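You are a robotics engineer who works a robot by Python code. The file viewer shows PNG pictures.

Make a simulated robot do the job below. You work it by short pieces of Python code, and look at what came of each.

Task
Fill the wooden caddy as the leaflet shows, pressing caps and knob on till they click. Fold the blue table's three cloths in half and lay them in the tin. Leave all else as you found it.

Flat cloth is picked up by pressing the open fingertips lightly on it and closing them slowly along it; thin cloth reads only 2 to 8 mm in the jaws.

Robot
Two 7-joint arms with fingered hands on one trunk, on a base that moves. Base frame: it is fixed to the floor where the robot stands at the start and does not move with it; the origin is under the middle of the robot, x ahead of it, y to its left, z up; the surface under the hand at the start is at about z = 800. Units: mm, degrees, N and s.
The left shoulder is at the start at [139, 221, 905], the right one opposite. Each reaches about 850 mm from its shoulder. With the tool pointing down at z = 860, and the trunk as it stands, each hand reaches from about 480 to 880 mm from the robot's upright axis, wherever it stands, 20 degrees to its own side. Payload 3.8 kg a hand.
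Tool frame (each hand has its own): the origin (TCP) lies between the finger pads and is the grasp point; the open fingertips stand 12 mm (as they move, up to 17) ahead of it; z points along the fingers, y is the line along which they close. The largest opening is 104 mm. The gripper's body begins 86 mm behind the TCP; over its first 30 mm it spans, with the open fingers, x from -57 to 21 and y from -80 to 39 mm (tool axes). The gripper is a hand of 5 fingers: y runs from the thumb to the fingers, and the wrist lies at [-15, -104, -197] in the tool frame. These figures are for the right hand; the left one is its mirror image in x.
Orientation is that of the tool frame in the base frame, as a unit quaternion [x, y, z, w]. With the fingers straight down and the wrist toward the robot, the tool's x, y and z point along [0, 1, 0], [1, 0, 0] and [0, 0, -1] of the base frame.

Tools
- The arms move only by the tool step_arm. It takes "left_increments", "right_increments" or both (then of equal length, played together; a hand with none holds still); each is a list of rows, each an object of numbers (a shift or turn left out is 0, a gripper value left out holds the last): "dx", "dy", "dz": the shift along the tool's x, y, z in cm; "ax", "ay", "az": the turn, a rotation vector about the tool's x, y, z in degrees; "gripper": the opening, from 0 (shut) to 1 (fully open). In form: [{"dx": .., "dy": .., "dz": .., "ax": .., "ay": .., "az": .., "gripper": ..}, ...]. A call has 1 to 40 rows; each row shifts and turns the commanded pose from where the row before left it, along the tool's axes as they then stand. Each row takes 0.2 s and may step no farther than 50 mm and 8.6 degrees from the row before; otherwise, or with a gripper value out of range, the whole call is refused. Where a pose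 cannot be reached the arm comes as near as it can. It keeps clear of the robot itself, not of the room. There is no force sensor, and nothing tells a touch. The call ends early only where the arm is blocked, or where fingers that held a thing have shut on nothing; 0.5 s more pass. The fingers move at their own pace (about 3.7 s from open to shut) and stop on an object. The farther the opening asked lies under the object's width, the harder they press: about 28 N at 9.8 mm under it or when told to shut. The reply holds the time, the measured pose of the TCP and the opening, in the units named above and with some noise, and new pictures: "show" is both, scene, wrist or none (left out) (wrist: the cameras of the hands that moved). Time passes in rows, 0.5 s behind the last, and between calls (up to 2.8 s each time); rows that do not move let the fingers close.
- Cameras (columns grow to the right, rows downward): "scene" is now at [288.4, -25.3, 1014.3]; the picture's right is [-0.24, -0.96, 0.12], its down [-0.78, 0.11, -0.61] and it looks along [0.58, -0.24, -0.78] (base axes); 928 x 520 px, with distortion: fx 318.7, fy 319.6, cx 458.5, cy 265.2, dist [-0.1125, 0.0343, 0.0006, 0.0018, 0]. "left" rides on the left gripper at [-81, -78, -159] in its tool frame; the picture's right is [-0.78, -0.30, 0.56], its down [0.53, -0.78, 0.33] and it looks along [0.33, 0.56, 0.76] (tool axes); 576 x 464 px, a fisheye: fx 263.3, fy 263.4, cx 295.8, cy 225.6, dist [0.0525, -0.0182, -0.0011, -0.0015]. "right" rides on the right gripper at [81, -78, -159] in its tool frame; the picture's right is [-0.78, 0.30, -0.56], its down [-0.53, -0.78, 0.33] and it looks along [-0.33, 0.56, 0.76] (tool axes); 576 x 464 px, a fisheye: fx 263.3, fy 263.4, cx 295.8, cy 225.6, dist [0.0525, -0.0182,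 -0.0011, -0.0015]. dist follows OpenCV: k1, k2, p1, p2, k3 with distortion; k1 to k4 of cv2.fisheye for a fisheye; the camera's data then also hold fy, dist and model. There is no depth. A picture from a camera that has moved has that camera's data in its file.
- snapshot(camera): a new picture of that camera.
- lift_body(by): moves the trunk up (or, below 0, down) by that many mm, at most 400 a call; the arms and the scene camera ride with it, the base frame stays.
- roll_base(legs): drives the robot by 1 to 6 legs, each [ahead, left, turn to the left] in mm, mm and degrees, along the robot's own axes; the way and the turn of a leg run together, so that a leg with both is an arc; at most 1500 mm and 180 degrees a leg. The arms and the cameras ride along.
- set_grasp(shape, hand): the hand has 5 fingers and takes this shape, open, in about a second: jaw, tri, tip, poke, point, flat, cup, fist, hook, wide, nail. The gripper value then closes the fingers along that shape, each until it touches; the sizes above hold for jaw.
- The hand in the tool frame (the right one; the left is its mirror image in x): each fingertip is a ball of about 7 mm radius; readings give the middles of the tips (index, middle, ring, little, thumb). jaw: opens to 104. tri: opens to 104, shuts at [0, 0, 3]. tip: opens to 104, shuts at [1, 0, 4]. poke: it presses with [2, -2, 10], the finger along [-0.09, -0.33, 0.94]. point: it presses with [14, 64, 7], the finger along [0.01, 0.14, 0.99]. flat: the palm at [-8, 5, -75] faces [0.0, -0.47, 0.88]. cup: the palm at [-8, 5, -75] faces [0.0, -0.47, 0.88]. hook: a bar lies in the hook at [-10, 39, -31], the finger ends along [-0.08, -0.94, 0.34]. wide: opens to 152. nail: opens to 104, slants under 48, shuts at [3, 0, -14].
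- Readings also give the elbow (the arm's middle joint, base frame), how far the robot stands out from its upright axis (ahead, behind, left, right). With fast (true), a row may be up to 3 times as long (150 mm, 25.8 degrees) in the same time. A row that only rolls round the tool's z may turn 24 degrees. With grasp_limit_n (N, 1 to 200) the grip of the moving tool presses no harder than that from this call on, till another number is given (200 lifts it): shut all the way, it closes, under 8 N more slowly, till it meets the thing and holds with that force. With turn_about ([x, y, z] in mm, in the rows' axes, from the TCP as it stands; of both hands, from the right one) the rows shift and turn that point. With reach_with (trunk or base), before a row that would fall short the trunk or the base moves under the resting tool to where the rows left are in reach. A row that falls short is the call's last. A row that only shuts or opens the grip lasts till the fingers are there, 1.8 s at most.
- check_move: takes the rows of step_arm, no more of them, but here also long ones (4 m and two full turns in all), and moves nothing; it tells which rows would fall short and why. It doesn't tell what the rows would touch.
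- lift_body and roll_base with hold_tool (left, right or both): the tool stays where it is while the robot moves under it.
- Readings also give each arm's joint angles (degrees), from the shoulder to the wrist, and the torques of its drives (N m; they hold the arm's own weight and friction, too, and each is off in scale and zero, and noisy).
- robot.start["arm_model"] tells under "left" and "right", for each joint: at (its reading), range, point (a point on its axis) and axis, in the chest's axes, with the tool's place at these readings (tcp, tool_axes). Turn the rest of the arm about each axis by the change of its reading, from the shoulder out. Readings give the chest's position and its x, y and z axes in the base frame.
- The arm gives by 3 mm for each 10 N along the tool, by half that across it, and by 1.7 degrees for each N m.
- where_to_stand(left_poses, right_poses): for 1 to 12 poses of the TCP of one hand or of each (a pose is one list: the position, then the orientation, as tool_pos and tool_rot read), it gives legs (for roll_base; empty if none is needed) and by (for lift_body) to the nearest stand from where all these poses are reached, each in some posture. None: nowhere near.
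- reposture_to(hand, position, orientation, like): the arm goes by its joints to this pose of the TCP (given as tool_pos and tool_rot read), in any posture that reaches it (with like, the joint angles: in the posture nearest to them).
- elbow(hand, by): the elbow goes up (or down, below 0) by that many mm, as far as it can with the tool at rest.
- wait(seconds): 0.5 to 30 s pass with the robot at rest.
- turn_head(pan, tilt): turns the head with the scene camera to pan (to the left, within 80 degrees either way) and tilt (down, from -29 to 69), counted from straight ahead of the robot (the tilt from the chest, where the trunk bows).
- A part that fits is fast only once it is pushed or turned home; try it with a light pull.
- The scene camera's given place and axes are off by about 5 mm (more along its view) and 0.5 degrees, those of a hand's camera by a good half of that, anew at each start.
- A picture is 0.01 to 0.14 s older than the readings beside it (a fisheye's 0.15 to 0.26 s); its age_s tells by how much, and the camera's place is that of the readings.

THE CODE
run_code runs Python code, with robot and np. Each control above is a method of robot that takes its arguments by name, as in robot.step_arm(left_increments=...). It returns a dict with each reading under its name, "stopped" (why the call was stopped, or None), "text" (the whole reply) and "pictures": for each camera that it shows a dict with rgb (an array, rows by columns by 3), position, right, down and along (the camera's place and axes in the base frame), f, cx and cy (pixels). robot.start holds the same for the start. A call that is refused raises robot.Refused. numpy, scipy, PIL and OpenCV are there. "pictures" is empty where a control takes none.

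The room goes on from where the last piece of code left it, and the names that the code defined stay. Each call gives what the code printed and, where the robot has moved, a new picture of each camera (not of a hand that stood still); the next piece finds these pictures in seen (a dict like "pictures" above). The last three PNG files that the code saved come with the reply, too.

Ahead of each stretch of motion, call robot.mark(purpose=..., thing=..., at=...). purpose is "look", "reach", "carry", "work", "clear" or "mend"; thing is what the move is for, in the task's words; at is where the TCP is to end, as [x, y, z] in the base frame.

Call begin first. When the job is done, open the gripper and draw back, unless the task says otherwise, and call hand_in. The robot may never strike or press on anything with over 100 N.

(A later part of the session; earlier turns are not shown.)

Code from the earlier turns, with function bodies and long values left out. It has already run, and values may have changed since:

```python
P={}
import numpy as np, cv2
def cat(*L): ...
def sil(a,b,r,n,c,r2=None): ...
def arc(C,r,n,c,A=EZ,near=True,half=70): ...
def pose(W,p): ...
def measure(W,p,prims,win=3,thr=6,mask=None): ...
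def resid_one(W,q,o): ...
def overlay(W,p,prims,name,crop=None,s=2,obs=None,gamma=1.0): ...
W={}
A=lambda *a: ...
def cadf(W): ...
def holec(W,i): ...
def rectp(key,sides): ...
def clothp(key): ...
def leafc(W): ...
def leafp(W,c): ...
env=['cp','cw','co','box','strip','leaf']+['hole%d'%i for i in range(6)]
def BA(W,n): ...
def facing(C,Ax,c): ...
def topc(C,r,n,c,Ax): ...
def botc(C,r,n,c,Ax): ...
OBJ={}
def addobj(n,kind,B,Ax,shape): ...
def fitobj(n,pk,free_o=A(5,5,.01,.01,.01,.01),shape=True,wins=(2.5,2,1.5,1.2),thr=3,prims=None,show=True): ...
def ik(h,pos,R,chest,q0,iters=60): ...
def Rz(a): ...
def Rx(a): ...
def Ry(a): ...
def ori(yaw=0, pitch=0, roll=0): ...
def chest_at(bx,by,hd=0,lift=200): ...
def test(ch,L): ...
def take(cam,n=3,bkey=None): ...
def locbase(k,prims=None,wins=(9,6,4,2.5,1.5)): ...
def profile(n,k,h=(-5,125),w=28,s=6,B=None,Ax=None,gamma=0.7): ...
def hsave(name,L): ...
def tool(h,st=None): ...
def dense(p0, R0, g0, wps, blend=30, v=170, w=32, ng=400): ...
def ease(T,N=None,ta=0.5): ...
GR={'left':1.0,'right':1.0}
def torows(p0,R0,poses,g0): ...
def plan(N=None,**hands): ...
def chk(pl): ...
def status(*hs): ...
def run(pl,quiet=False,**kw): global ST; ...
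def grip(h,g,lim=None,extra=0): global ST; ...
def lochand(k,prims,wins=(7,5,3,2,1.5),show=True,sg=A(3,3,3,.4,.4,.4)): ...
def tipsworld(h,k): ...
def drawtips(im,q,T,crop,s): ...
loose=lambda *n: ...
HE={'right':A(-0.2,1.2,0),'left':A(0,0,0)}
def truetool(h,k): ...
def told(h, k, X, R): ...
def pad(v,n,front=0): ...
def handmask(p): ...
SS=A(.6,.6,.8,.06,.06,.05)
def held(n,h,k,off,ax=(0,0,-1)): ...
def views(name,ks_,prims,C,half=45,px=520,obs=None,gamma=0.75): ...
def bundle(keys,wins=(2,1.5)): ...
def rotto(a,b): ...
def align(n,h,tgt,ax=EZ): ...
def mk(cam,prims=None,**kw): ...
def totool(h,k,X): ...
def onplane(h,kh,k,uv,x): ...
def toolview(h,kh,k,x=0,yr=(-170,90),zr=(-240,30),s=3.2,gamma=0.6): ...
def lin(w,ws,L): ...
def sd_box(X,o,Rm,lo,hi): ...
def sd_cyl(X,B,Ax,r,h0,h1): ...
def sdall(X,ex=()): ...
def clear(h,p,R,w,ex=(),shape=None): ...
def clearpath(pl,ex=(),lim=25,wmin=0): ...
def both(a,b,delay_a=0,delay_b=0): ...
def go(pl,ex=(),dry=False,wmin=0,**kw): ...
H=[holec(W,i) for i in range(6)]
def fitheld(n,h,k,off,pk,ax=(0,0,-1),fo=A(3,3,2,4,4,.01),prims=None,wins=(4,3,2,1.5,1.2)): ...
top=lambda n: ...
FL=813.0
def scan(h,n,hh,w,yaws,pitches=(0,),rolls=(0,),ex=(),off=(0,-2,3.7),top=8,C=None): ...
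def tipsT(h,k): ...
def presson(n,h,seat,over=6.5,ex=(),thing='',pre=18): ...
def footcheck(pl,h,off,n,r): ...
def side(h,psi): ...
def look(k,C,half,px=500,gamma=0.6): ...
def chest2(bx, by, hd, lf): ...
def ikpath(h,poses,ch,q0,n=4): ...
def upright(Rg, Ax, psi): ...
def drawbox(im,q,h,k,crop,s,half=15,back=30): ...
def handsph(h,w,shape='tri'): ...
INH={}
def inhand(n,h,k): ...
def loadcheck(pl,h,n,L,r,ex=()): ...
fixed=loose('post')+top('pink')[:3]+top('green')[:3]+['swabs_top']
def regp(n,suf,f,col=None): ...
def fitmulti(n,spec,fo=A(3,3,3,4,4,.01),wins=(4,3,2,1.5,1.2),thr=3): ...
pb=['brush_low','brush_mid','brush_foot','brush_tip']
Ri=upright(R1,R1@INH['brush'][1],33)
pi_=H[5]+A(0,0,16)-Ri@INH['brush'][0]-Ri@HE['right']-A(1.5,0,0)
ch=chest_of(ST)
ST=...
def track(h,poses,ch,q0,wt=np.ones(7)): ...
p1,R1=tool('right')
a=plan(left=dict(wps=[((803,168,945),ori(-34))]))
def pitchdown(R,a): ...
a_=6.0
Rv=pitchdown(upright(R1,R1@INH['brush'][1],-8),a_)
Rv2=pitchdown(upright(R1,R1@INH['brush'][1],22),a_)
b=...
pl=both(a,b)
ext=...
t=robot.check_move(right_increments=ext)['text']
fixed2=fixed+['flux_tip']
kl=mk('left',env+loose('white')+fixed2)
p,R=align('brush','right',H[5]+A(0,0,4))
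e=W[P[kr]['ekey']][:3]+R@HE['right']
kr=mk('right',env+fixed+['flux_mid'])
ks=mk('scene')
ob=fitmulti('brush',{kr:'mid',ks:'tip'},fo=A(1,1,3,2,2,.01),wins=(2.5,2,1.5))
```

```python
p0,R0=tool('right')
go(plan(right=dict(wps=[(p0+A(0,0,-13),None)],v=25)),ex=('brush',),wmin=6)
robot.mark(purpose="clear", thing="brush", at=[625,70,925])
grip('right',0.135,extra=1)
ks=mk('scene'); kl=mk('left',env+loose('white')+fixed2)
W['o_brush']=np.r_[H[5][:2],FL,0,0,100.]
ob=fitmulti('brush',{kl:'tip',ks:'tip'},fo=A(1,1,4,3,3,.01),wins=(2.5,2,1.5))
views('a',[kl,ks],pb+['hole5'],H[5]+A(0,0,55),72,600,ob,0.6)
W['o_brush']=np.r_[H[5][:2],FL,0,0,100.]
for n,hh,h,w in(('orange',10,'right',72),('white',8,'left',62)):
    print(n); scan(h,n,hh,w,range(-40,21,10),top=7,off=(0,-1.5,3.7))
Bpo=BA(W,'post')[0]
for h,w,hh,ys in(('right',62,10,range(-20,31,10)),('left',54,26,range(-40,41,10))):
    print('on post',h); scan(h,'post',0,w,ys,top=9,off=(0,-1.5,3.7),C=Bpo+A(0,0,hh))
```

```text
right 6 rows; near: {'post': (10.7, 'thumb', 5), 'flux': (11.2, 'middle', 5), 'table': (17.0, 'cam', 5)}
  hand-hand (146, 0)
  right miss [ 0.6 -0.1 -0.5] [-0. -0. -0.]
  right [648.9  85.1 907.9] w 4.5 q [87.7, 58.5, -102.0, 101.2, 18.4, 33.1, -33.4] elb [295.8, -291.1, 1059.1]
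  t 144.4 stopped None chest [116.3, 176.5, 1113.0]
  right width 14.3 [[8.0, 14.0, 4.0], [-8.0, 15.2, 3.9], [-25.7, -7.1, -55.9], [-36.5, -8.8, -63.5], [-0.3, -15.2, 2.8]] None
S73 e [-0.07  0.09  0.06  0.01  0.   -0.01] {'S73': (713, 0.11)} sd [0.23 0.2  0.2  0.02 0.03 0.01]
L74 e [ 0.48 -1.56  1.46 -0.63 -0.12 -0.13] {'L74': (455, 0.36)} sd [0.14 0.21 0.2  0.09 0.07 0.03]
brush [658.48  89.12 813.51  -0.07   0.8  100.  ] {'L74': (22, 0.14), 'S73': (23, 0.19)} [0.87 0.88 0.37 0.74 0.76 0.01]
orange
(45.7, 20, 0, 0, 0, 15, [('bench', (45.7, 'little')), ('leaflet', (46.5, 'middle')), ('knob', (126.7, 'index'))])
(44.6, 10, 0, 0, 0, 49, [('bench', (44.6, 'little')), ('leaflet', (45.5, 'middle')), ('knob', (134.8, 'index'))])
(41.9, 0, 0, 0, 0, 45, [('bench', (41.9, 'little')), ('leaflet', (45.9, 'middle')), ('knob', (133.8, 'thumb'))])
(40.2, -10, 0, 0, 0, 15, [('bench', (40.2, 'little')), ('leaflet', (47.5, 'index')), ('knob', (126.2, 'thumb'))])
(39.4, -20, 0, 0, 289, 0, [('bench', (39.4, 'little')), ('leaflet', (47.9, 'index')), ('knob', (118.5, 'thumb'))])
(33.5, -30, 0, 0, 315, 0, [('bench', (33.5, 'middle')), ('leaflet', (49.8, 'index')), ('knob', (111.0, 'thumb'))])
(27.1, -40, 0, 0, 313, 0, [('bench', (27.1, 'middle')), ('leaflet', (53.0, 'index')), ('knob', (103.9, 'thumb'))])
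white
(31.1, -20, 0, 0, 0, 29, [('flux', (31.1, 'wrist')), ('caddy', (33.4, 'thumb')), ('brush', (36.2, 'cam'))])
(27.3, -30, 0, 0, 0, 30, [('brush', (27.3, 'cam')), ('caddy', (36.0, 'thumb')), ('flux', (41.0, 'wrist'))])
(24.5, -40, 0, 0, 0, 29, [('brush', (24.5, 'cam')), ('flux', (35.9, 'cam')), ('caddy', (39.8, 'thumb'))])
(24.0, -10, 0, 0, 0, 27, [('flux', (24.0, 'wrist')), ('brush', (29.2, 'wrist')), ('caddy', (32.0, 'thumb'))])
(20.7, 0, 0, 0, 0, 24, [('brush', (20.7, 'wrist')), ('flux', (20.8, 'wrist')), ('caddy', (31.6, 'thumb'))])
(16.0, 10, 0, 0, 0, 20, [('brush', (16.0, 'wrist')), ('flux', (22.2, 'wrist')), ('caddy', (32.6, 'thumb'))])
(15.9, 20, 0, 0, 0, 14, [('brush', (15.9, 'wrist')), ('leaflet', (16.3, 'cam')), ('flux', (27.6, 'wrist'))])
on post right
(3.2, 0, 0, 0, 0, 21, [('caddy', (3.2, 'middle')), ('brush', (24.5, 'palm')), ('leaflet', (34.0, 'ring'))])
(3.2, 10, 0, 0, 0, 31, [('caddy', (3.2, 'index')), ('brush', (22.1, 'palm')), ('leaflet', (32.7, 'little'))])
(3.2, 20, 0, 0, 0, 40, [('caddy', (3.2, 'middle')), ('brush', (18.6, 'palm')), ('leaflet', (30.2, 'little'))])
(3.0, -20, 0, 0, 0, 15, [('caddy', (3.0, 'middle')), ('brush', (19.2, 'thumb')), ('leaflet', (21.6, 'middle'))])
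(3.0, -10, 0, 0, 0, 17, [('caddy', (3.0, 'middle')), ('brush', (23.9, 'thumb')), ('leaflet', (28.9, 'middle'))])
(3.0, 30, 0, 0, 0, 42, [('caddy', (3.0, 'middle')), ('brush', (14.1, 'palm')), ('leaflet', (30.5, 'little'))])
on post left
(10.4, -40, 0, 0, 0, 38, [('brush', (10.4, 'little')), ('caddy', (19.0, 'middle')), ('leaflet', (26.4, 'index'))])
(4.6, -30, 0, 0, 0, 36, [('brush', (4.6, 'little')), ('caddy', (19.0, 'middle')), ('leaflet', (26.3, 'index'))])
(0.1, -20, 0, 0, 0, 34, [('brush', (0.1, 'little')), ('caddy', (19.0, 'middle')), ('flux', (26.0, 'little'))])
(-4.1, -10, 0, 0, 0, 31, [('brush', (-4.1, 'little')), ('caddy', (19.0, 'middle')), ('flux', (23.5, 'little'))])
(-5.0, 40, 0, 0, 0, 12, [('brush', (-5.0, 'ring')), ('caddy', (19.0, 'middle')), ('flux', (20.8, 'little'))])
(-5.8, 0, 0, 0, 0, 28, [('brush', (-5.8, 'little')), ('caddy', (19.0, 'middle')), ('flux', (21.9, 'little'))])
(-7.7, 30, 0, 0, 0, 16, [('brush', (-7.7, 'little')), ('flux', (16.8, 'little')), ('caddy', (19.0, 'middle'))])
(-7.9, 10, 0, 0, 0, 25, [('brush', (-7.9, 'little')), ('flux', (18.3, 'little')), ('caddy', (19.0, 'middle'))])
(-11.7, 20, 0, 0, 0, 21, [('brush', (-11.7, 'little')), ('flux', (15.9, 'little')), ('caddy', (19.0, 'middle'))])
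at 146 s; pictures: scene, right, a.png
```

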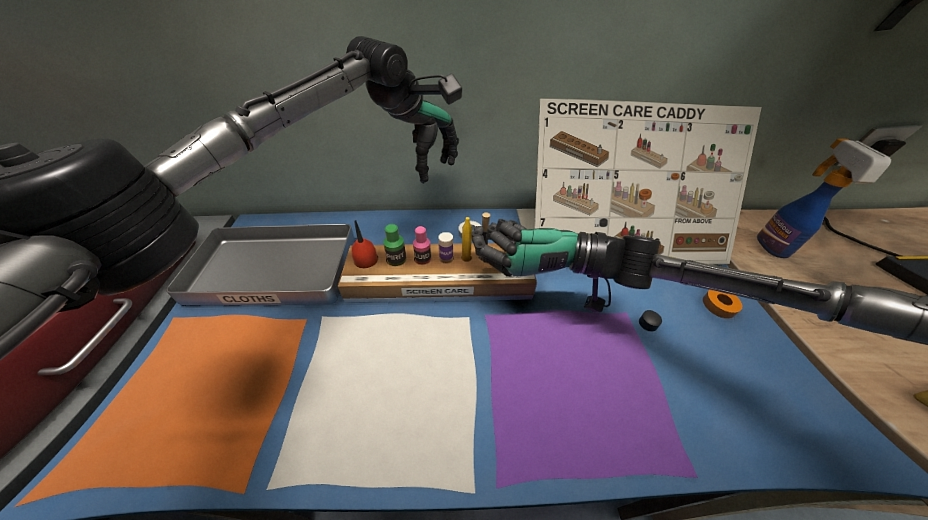

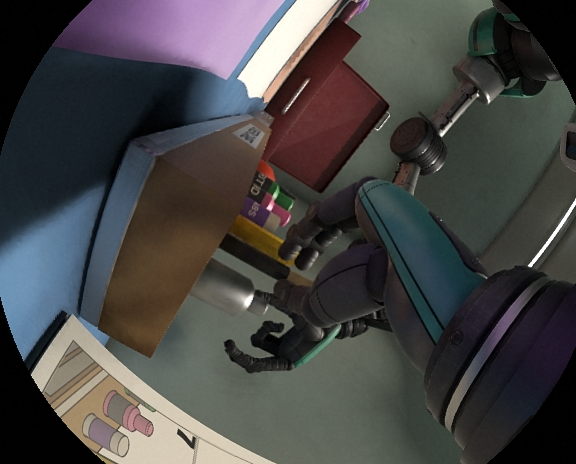

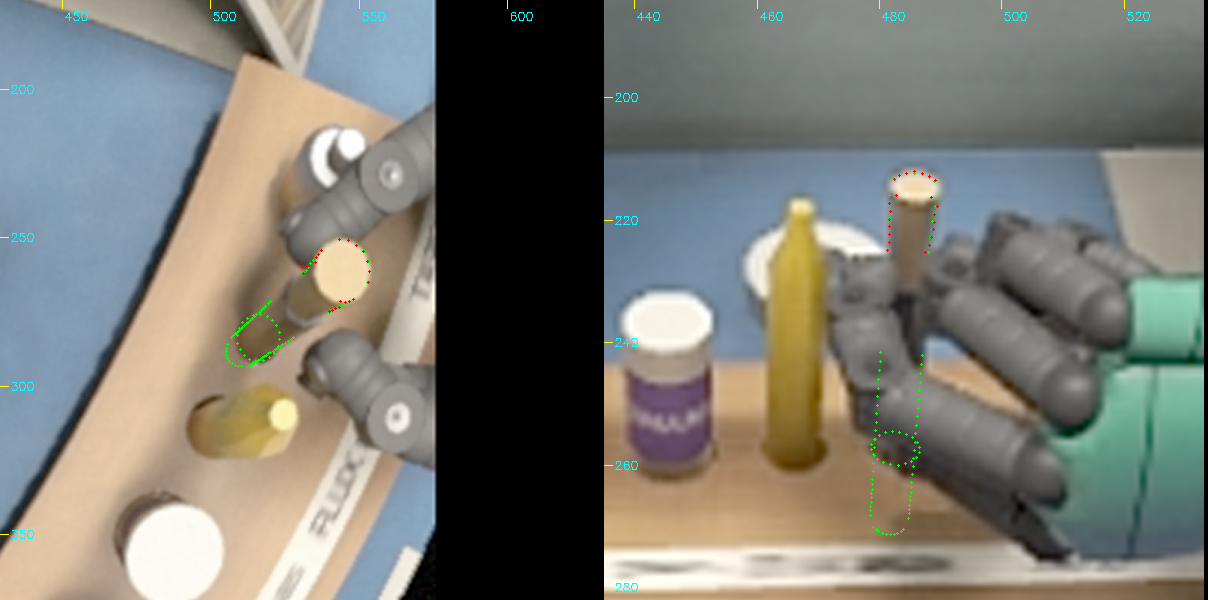

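```python
scan('left','post',0,54,range(-75,-39,5),top=9,off=(0,-1.5,3.7),C=Bpo+A(0,0,26))
robot.mark(purpose="reach", thing="orange and white tape rolls", at=[553,-340,813])
p0,R0=tool('right'); zb=R0[:,2]*A(1,1,0); zb/=np.linalg.norm(zb)
Bo=BA(W,'orange')[0]; Bw=BA(W,'white')[0]; OFR=A(0,-1.5,3.7)
Ro=ori(0); po=Bo+A(0,0,10)-Ro@OFR; Rw=ori(-25); pw=Bw+A(0,0,8.5)-Rw@OFR
tr,Rr=told('right','R53',po,Ro); tl,Rl=told('left','L12',pw,Rw)
Rv=pitchdown(Rz(-41)@R0,6); Rv2=pitchdown(Rz(-11)@R0,6)
for a_ in (6,):
    a=plan(right=dict(wps=[(p0-zb*20+A(0,0,12),None),(A(632,52,990),Rv2),(A(622,-55,1000),Rv,0.4),(tr+A(0,50,130),Rr,0.72),(tr+A(0,0,60),Rr),(tr+A(0,0,26),Rr)],blend=[10,20,50,50,15],v=[45,110,150,220,140,80],w=38))
    for wt in(np.ones(7),A(.4,.4,.4,.6,1,1,1)):
        o=track('right',[x[:2] for x in a['right'][1]],ch,ST['right_joint angles'],wt); print('   ',[(int(q[4]),int(q[5])) for q,e,el in o[2:22:2]],o[-1][0].round(),o[-1][2].round())
b=plan(left=dict(wps=[(tl+A(0,5,75),Rl),(tl+A(0,0,26),Rl)],blend=25,v=[120,80]))
pl=both(a,b,0,len(a['right'][0])-len(b['left'][0])); print(go(pl,dry=True))
```

```text
(16.3, -50, 0, 0, 0, 38, [('brush', (16.3, 'thumb')), ('caddy', (19.0, 'middle')), ('leaflet', (25.0, 'middle'))])
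(13.5, -45, 0, 0, 0, 38, [('brush', (13.5, 'little')), ('caddy', (19.0, 'middle')), ('leaflet', (26.4, 'middle'))])
(13.1, -55, 0, 0, 0, 38, [('brush', (13.1, 'thumb')), ('caddy', (19.0, 'middle')), ('leaflet', (24.3, 'middle'))])
(10.4, -40, 0, 0, 0, 38, [('brush', (10.4, 'little')), ('caddy', (19.0, 'middle')), ('leaflet', (26.4, 'index'))])
(9.8, -60, 0, 0, 0, 38, [('brush', (9.8, 'thumb')), ('caddy', (19.0, 'middle')), ('leaflet', (24.3, 'middle'))])
(6.3, -65, 0, 0, 0, 38, [('brush', (6.3, 'thumb')), ('caddy', (19.0, 'middle')), ('leaflet', (25.0, 'middle'))])
(2.8, -70, 0, 0, 0, 37, [('brush', (2.8, 'thumb')), ('caddy', (19.0, 'middle')), ('flux', (24.3, 'thumb'))])
(-0.7, -75, 0, 0, 0, 36, [('brush', (-0.7, 'thumb')), ('caddy', (19.0, 'middle')), ('flux', (21.9, 'thumb'))])
    [(17, 32), (16, 25), (10, 15), (13, 1), (0, -11), (3, -20), (14, -25), (27, -30), (41, -35), (55, -40)] [ 74.  96. -76. 102.  88. -40.   4.] [ 125. -340. 1111.]
    [(17, 32), (13, 25), (0, 15), (0, 1), (-6, -12), (3, -20), (16, -25), (29, -31), (42, -36), (55, -42)] [ 97.  95. -97. 102.  86. -42.   4.] [ 123. -340. 1101.]
  right 33 rows; near: {'table': (17.6, 'cam', 0), 'post': (10.4, 'thumb', 0), 'flux': (11.0, 'middle', 0), 'brush': (2.8, 'thumb', 0), 'orange': (15.9, 'middle', 32)}
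  left 33 rows; near: {'white': (18.4, 'index', 32)}
  hand-hand (146, 0)
True
at 146 s; pictures: scene
```

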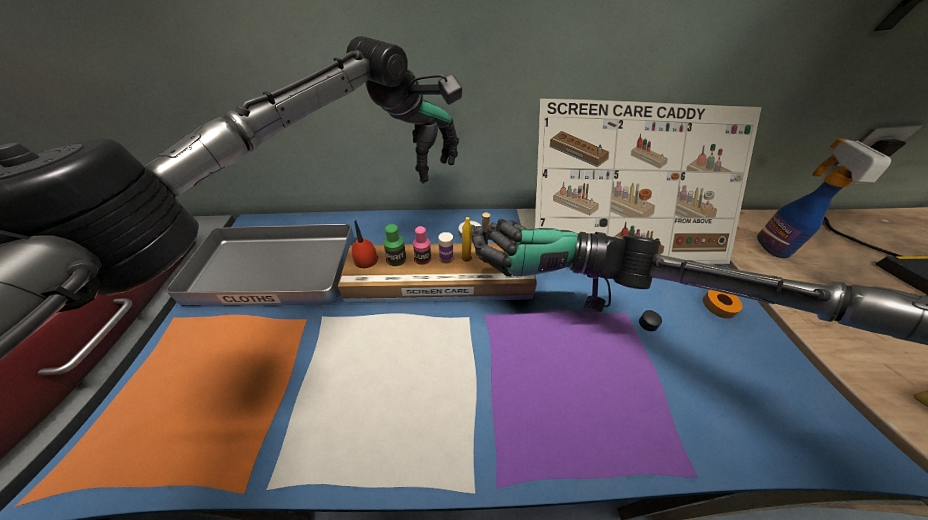

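```python
run(pl)
fixed3=fixed2+['brush_tip']
kl=mk('left',env+loose('white')+fixed3); kr=mk('right',env+loose('knob','orange')); ks=mk('scene')
print(truetool('left',kl)[0]-pw,truetool('right',kr)[0]-po)
im1=drawtips(overlay(W,P[kl],OBJ['white'],None,(230,170,400,340),4,gamma=0.7),pose(W,P[kl]),tipsT('left',kl),(230,170),4)
im2=drawtips(overlay(W,P[kr],OBJ['orange'],None,(190,180,360,350),4,gamma=0.7),pose(W,P[kr]),tipsT('right',kr),(190,180),4)
hsave('a',[im1,im2])
```

```text
right miss [-0.04 -0.4  -0.23] [-0.22  0.38  0.13]
  left miss [-0.26 -0.54 -0.01] [-0.09  0.    0.24]
  right [ 550.  -340.2  839.8] w 74.2 q [71.2, 95.5, -73.2, 101.4, 87.6, -40.3, 4.0] elb [126.0, -340.1, 1112.8]
  left [783.3 100.5 837.7] w 65.8 q [91.6, 7.7, -86.1, 53.3, 63.0, -53.9, 30.9] elb [460.0, 386.1, 1060.2]
  t 153.2 stopped None chest [116.3, 176.4, 1112.6]
L75 e [ 0.09 -2.19  1.9  -0.31  0.22 -0.01] {'L75': (225, 0.17)} sd [0.05 0.06 0.14 0.08 0.07 0.03]
R76 e [ 2.04 -0.08 -0.71 -0.26  0.01  0.07] {'R76': (206, 0.13)} sd [0.1  0.12 0.2  0.1  0.07 0.05]
S77 e [-0.06  0.13  0.04  0.01 -0.   -0.  ] {'S77': (753, 0.11)} sd [0.23 0.2  0.2  0.02 0.03 0.01]
[-0.35 -1.2  25.5 ] [ 0.09 -1.09 25.19]
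at 153 s; pictures: scene, right, left, a.png
```

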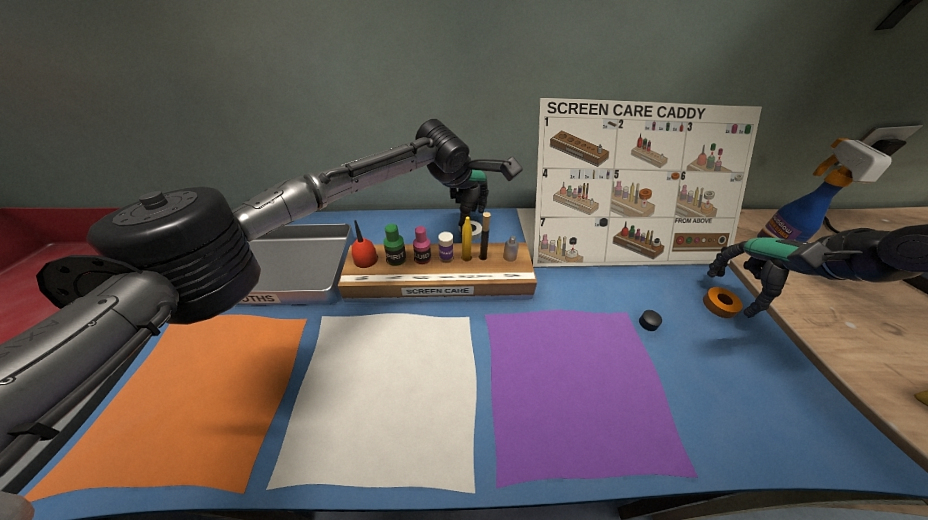

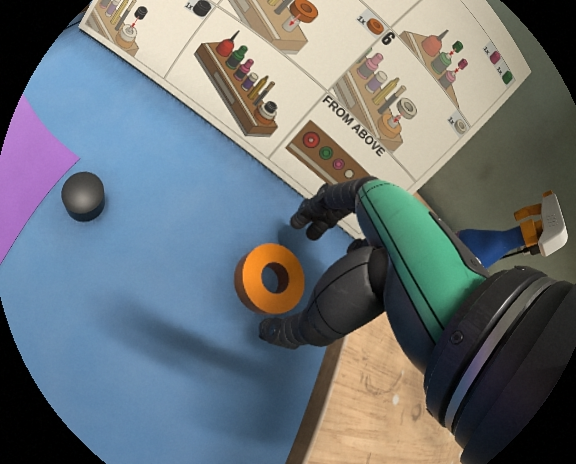

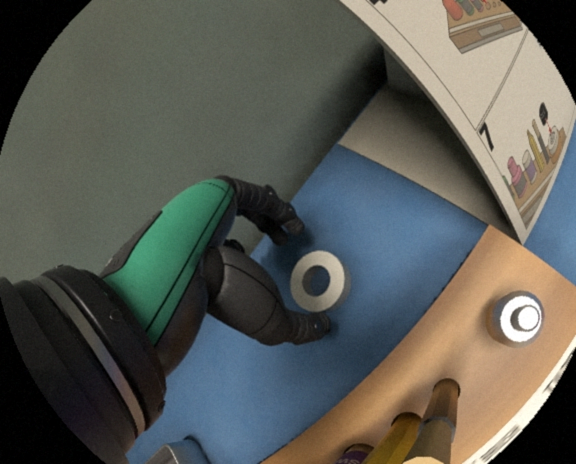

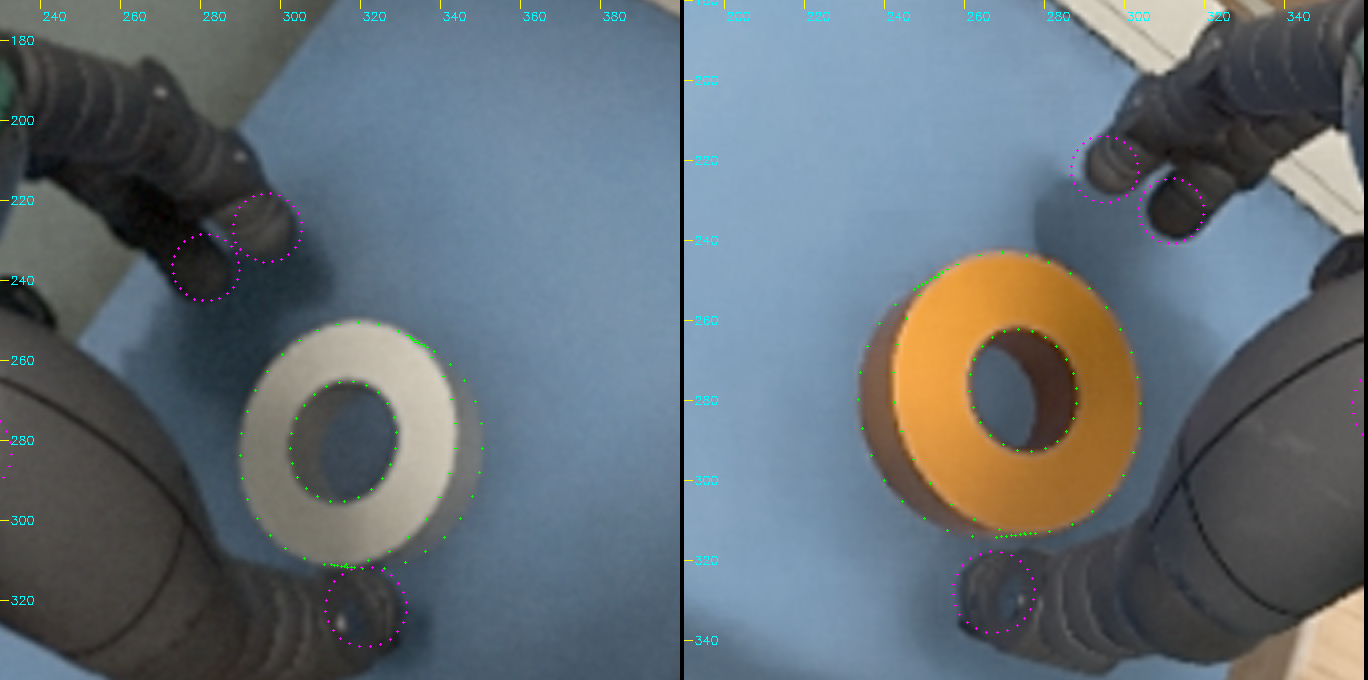

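```python
tl,Rl=told('left',kl,pw-A(0,0,0.4),Rw); tr,Rr=told('right',kr,po,Ro)
pl=plan(left=dict(wps=[(tl+A(0,0,15),Rl),(tl,Rl)],v=50,blend=5),right=dict(wps=[(tr+A(0,0,15),Rr),(tr,Rr)],v=50,blend=5))
run(pl)
ST=robot.step_arm(left_increments=[{'gripper':0},{'dz':0}],right_increments=[{'gripper':0},{'dz':0}],grasp_limit_n=12); GR['left']=GR['right']=0
status(); print(ST['left_fingertips'],ST['right_fingertips'])
kl=mk('left',env+fixed3); kr=mk('right',env+loose('knob')); ks=mk('scene')
obl=fitobj('white',[kl],A(4,4,.2,.5,.5,.01),False,wins=(5,3,2,1.5)); obr=fitobj('orange',[kr],A(4,4,.2,.5,.5,.01),False,wins=(5,3,2,1.5))
inhand('white','left',kl); inhand('orange','right',kr)
hsave('a',[overlay(W,P[kl],OBJ['white'],None,(230,190,380,340),4.5,obl[kl],gamma=0.7),overlay(W,P[kr],OBJ['orange'],None,(210,190,360,340),4.5,obr[kr],gamma=0.7)])
```

```text
left miss [ 0.36  0.21 -0.1 ] [-0.12 -0.07 -0.18]
  right miss [0.19 0.01 1.  ] [ 0.15 -0.24  0.07]
  left [784.  101.9 811.7] w 65.8 q [90.2, 7.6, -88.5, 52.2, 62.9, -50.3, 31.1] elb [457.9, 385.0, 1051.0]
  right [ 550.1 -339.1  815.6] w 74.2 q [69.1, 94.6, -75.0, 100.5, 87.1, -36.0, 4.1] elb [130.2, -340.1, 1108.1]
  t 154.9 stopped None chest [116.6, 176.2, 1111.7]
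  left [784.  101.8 811.7] w 39.5 q [90.2, 7.6, -88.5, 52.2, 62.9, -50.3, 31.1] elb [458.1, 384.8, 1050.0]
  right [ 550.2 -339.1  815.7] w 49.3 q [69.2, 94.6, -75.0, 100.5, 87.1, -36.0, 4.1] elb [130.2, -340.1, 1108.1]
  t 157.0 stopped None chest [116.7, 176.2, 1111.6]
[[-9.2, 25.8, 4.8], [7.9, 25.2, 3.9], [25.1, -6.3, -62.5], [35.6, -6.2, -67.1], [0.0, -32.4, 3.7]] [[9.3, 30.7, 4.4], [-8.6, 30.5, 4.0], [-24.8, -5.9, -64.0], [-35.1, -6.7, -68.7], [-0.8, -34.1, 3.5]]
L78 e [ 0.31 -1.62  1.7  -0.05  0.34  0.05] {'L78': (120, 0.14)} sd [0.08 0.12 0.26 0.11 0.11 0.04]
R79 e [ 1.97  0.49 -1.09 -0.37 -0.18  0.06] {'R79': (113, 0.07)} sd [0.17 0.21 0.46 0.13 0.14 0.06]
S80 e [-0.09  0.14  0.12  0.01 -0.   -0.  ] {'S80': (747, 0.1)} sd [0.24 0.21 0.2  0.02 0.03 0.01]
white [780.32  99.47 799.32  -0.04  -0.11 100.  ] [25.09 13.84 12.39] {'L78': (60, 0.31)} [0.16 0.11 0.19 0.44 0.47 0.01]
orange [ 553.51 -339.62  799.34   -0.1     0.27  100.  ] [28.85 17.97 12.56] {'R79': (62, 0.29)} [0.16 0.13 0.19 0.44 0.44 0.01]
white in hand [-0.81 -3.67 11.44] [   0.07   -0.18 -100.  ]
orange in hand [ 0.15 -1.56 14.35] [   0.34    0.65 -100.  ]
at 157 s; pictures: scene, right, left, a.png
```

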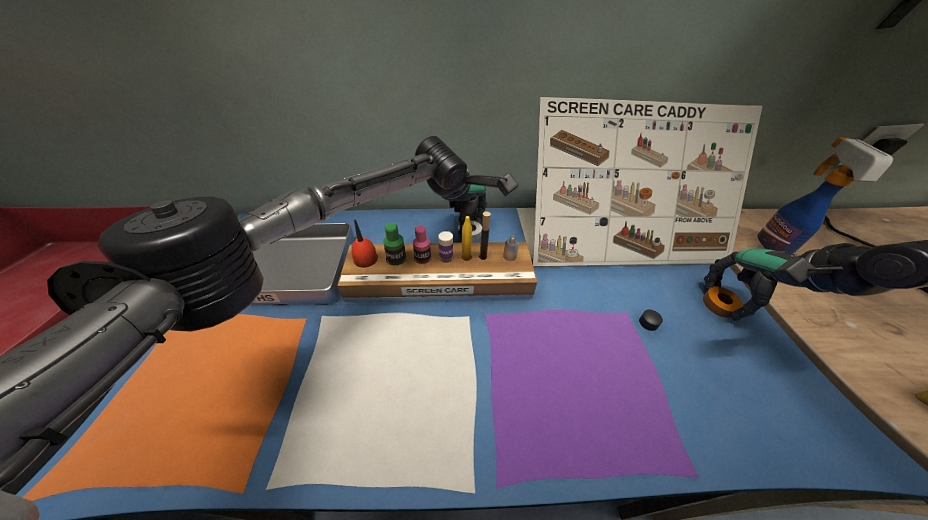

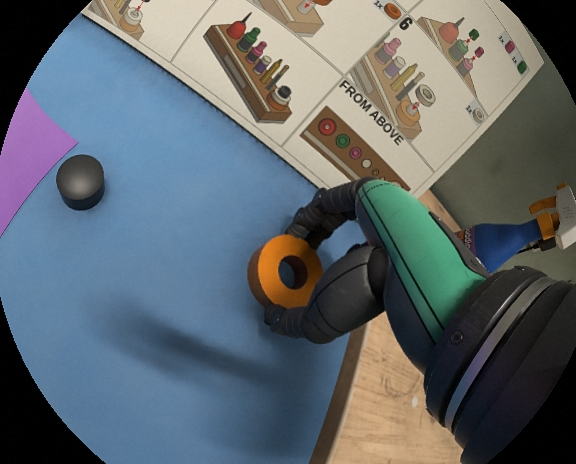

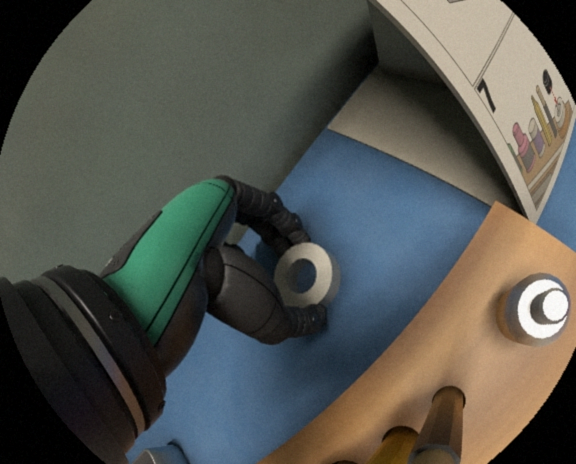

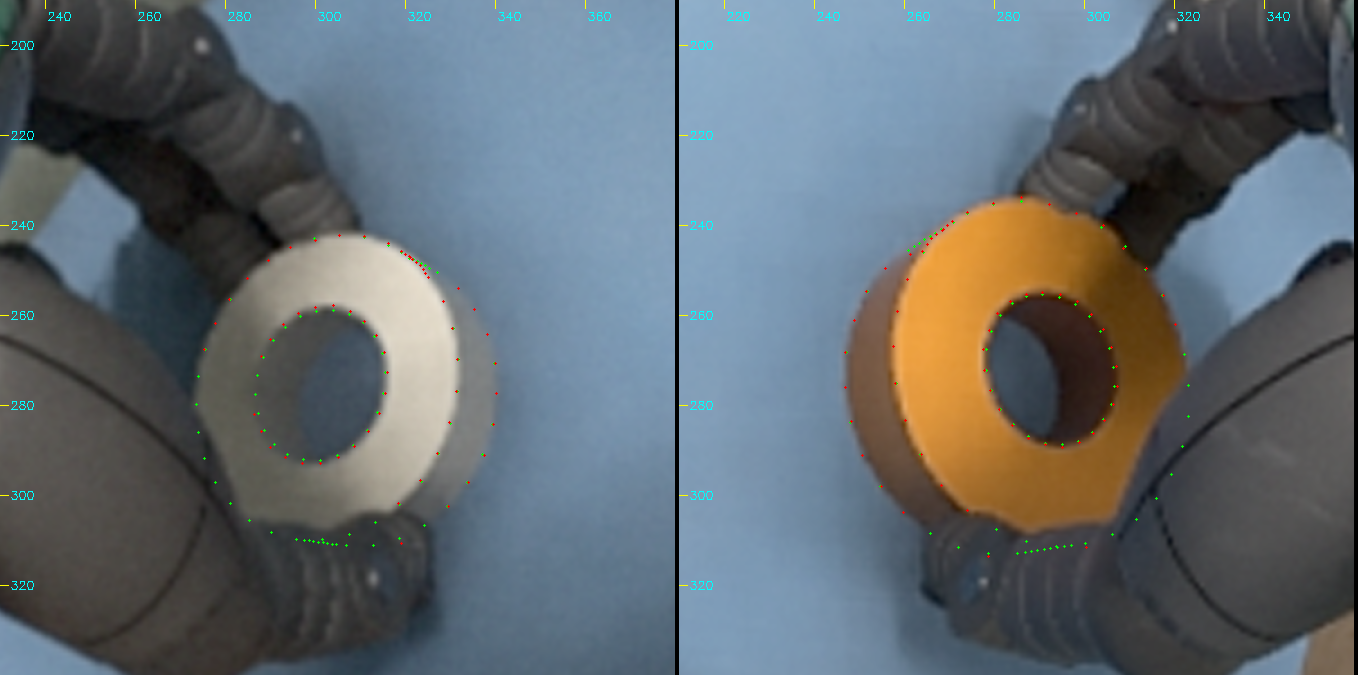

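```python
robot.mark(purpose="carry", thing="orange tape roll", at=[657,41,860])
p0,R0=tool('left'); p1,R1=tool('right')
Rr=Rz(5)@R1; tr,_=told('right','R48',Bpo+A(0,0,46+7)-Rr@INH['orange'][0],Rr)
a=plan(left=dict(wps=[(p0+A(0,0,125),None),((790,255,965),ori(-28))],blend=40,v=[110,150]))
b=plan(right=dict(wps=[(p1+A(0,0,90),None),(tr+A(-25,-120,30),Rr),(tr+A(0,0,24),Rr),(tr,Rr)],blend=[45,50,14],v=[110,220,130,55]))
pl=both(a,b); loadcheck(pl,'right','orange',18,29,('table','caddy','post')); loadcheck(pl,'left','white',14,25,('table',))
go(pl,ex=('orange','white'),wmin=45)
kl=mk('left',env+fixed3[3:]); kr=mk('right',env+fixed3[3:]); ks=mk('scene')
ob=fitheld('orange','right',kr,INH['orange'][0],[kr,kl,ks],ax=INH['orange'][1],fo=A(2,2,2,3,3,.01),wins=(3,2,1.5,1.2)); print(W['o_orange'][:3]-Bpo)
views('a',[kr,kl,ks],OBJ['orange']+OBJ['post'],Bpo+A(0,0,48),45,520,ob)
```

```text
load {'brush': (14, 18)}
  load {}
  left 19 rows; near: {'table': (6.2, 'middle', 0)}
  right 19 rows; near: {'table': (10.2, 'middle', 0), 'post': (21.5, 'middle', 18)}
  hand-hand (166, 15)
  left miss [-0.4 -0.1  0.2] [-0.04 -0.16  0.1 ]
  right miss [ 1.3   0.1  -0.23] [-0.1   0.22 -0.22]
  left [789.6 254.9 965.2] w 39.5 q [100.5, 32.1, -79.2, 69.9, 77.1, -63.8, 14.6] elb [440.8, 507.9, 1108.8]
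  right [654.9  40.8 911.5] w 49.3 q [85.3, 43.4, -71.3, 107.5, 52.2, -77.8, 53.4] elb [354.1, -240.9, 1052.0]
  t 161.1 stopped None chest [116.7, 176.5, 1112.1]
L81 e [ 0.51 -1.72  0.6  -0.43 -0.05 -0.19] {'L81': (438, 0.31)} sd [0.18 0.27 0.28 0.11 0.08 0.04]
R82 e [1.71 1.48 2.57 0.05 0.08 0.05] {'R82': (538, 0.29)} sd [0.08 0.07 0.13 0.04 0.05 0.02]
S83 e [-0.04  0.1   0.06  0.01 -0.   -0.  ] {'S83': (743, 0.11)} sd [0.24 0.21 0.2  0.02 0.03 0.01]
guess [657.89  41.46 898.79   0.78  -0.27 100.  ]
orange [658.62  40.99 896.22   1.49   1.15 100.  ] [28.85 17.97 12.56] {'R82': (59, 0.3), 'L81': (37, 0.48), 'S83': (74, 0.19)} [0.16 0.13 0.18 0.65 0.67 0.01]
in tool [-0.4  -0.86 16.92] [  1.69   1.47 -99.97]
[ 1.97 -0.19 51.07]
at 161 s; pictures: scene, right, left, a.png
```

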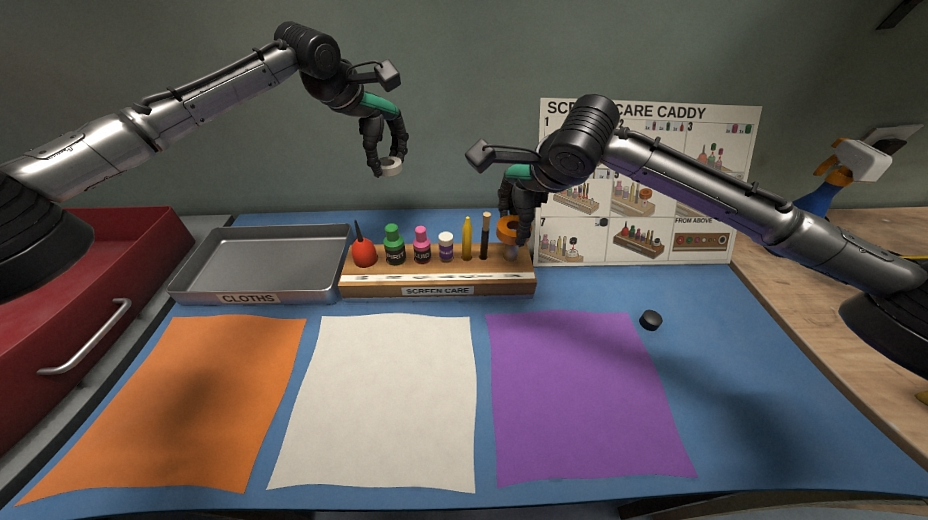

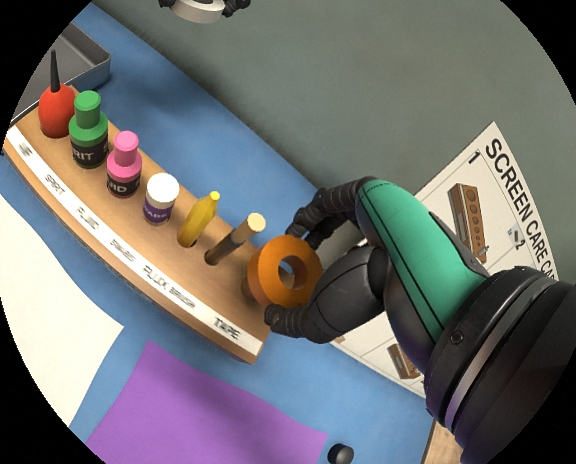

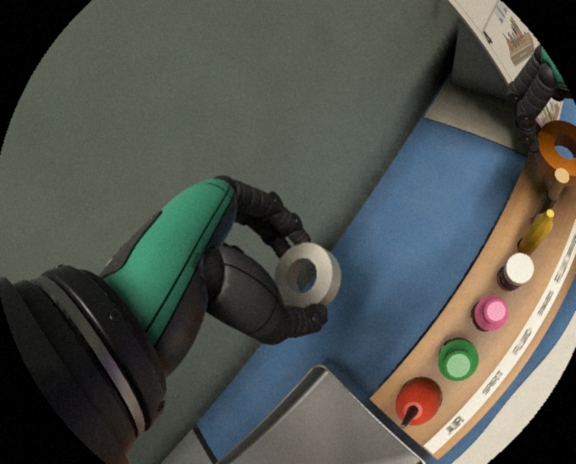

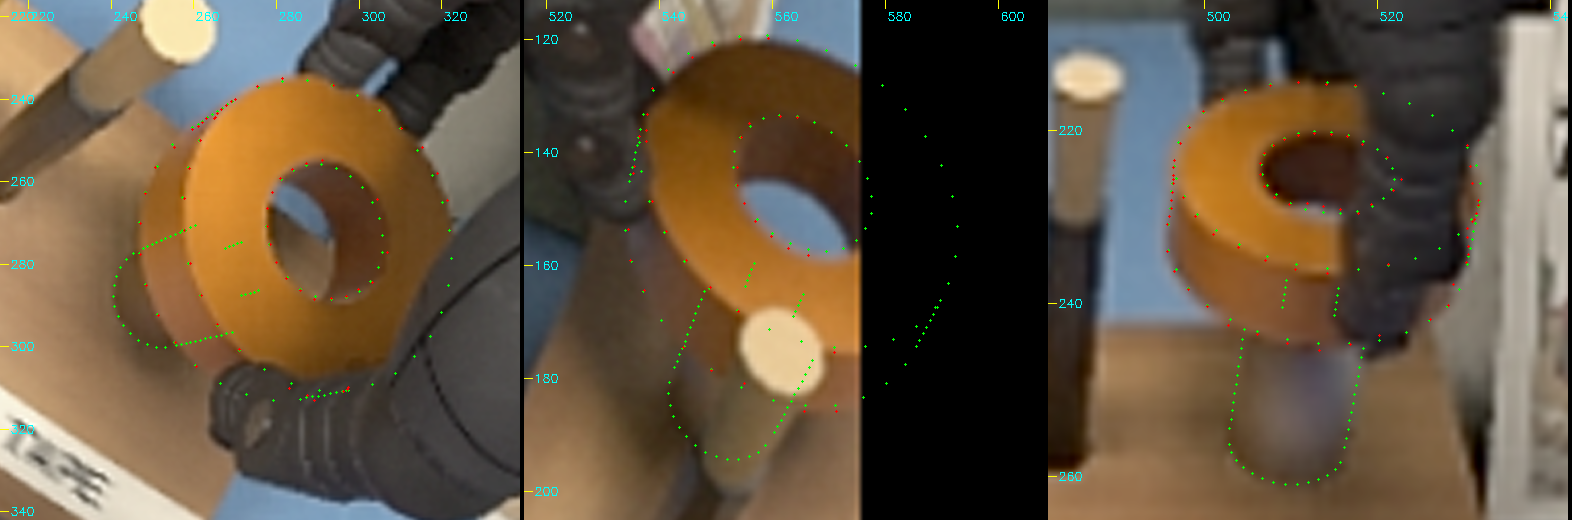

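```python
env=['cp','cw','co','box','strip','leaf']
for n in('pink','green'): fitobj(n,['S77','S80',ks,'L68','L74',kr,'R69'],A(1,1,.5,1,1,.01),False,prims=top(n)[:3],wins=(2,1.5))
items=top('pink')[:3]+top('green')[:3]+['swabs_top']
for k in(kr,kl): lochand(k,env+items,wins=(3,2,1.5))
lochand(ks,env,sg=SS,wins=(2,1.5))
ob=fitheld('orange','right',kr,INH['orange'][0],[kr,kl,ks],ax=INH['orange'][1],fo=A(2,2,2,3,3,.01),wins=(3,2,1.5,1.2),prims=['orange_top','orange_in']); print(W['o_orange'][:3]-Bpo)
o=measure(W,P[kr],env+items,1.5); q=pose(W,P[kr])
for x in o: r=resid_one(W,q,x); print(x[0],len(r),np.median(r).round(2),np.median(np.abs(r)).round(2))
overlay(W,P[kr],env+items,'a',(0,80,330,464),3,o);
```

```text
pink [662.64 194.83 812.99  -0.27   0.94 100.  ] [14.12 69.78 37.77 61.62  4.83 75.72] {'S77': (45, 0.16), 'S80': (46, 0.14), 'S83': (45, 0.17), 'L68': (42, 0.28), 'L74': (45, 0.34), 'R82': (46, 0.2), 'R69': (37, 0.23)} [0.26 0.24 0.09 0.4  0.38 0.01]
green [663.79 242.32 813.36   0.04   0.12 100.  ] [17.01 74.75 37.54 66.55  6.21 82.48] {'S77': (40, 0.17), 'S80': (44, 0.22), 'S83': (38, 0.16), 'L68': (42, 0.17), 'L74': (42, 0.2), 'R82': (46, 0.47), 'R69': (32, 0.27)} [0.26 0.27 0.11 0.37 0.38 0.01]
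R82 e [ 1.65  1.36  2.21 -0.01  0.02  0.04] {'R82': (394, 0.18)} sd [0.08 0.1  0.13 0.05 0.06 0.02]
L81 e [ 0.18 -2.25  0.7  -0.17 -0.16 -0.14] {'L81': (313, 0.26)} sd [0.21 0.28 0.34 0.13 0.09 0.04]
S83 e [-0.05  0.11  0.05  0.01 -0.   -0.  ] {'S83': (601, 0.1)} sd [0.24 0.21 0.2  0.02 0.03 0.01]
guess [657.85  41.32 898.42   0.67  -0.17 100.  ]
orange [659.12  41.11 895.68  -0.08  -0.06 100.  ] [28.85 17.97 12.56] {'R82': (41, 0.23), 'L81': (22, 0.49), 'S83': (47, 0.22)} [0.25 0.21 0.24 0.78 0.95 0.01]
in tool [-0.19 -0.3  17.09] [   0.51   -0.09 -100.  ]
[ 2.47 -0.07 50.53]
cp 41 -0.12 0.19
cw 28 -0.15 0.15
box 80 -0.31 0.39
strip 92 -0.16 0.16
leaf 41 -0.04 0.07
pink_sh 18 0.18 0.18
pink_l0 14 0.06 0.08
pink_l1 14 0.38 0.38
green_sh 18 0.03 0.13
green_l0 14 -0.04 0.06
green_l1 14 0.04 0.14
swabs_top 20 0.15 0.29
at 161 s; pictures: a.png
```

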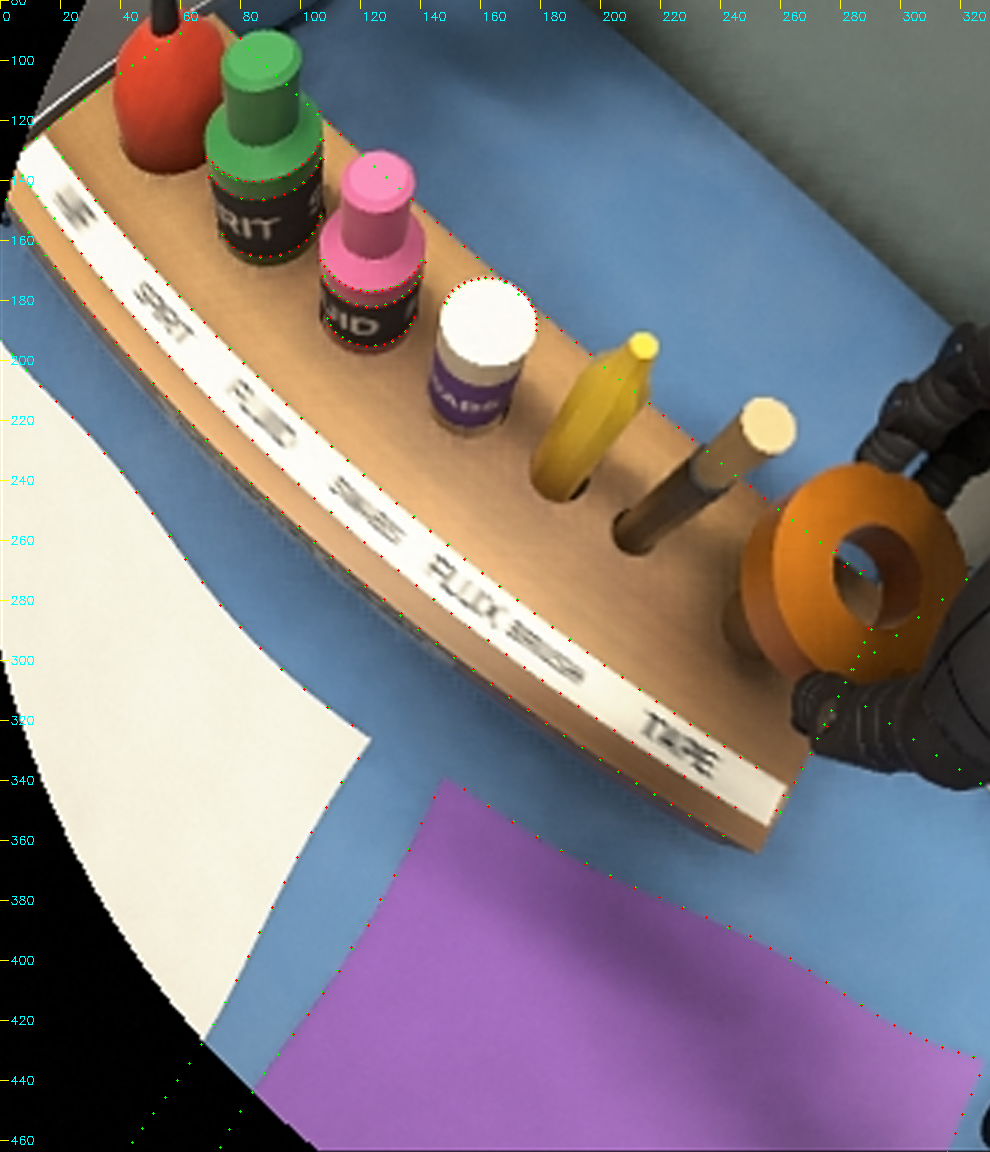

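```python
W['o_orange']=A(658.6,41.15,896.5,0.3,0,100)
p,R=align('orange','right',Bpo+A(0,0,40))
go(plan(right=dict(wps=[(p,R),(p+A(0,0,-38.5),R)],blend=3,v=[22,28])),ex=('orange',),wmin=49)
print(ST['right_joint torques'],ST['right_fingertips'])
kr=mk('right',env+items); ks=mk('scene')
W['o_orange']=np.r_[Bpo+A(0,0,1.5),0,0,100.]
ob=fitobj('orange',[kr,ks],A(1,1,4,3,3,.01),False,prims=['orange_top','orange_bot'])
views('a',[kr,ks],OBJ['orange']+OBJ['post'],Bpo+A(0,0,20),45,600,ob)
```

```text
right 12 rows; near: {'post': (10.5, 'index', 6), 'caddy': (5.8, 'middle', 11), 'brush': (23.9, 'palm', 11)}
  hand-hand (167, 0)
  right miss [-0.71  0.37 -0.14] [ 0.02 -0.31 -0.16]
  right [652.2  41.2 861.5] w 49.3 q [81.4, 44.3, -75.0, 107.8, 46.8, -72.5, 56.2] elb [346.9, -244.0, 1035.0]
  t 164.1 stopped None chest [116.8, 176.4, 1111.8]
[11.98, 1.49, 5.98, 1.28, -0.48, 0.44, 0.09] [[9.3, 30.7, 4.4], [-9.5, 31.9, 4.6], [-25.3, -5.0, -64.5], [-37.1, -5.8, -69.8], [-0.8, -34.1, 3.5]]
R84 e [ 2.65  1.35  0.67 -0.01 -0.06  0.06] {'R84': (343, 0.2)} sd [0.06 0.07 0.13 0.05 0.05 0.03]
S85 e [-0.07  0.16  0.04  0.01 -0.   -0.01] {'S85': (607, 0.1)} sd [0.24 0.21 0.2  0.02 0.03 0.01]
orange [657.33  41.47 845.82  -1.54   0.59 100.  ] [28.85 17.97 12.56] {'R84': (33, 0.26), 'S85': (43, 0.36)} [0.35 0.2  0.48 0.82 0.88 0.01]
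at 164 s; pictures: scene, right, a.png
```

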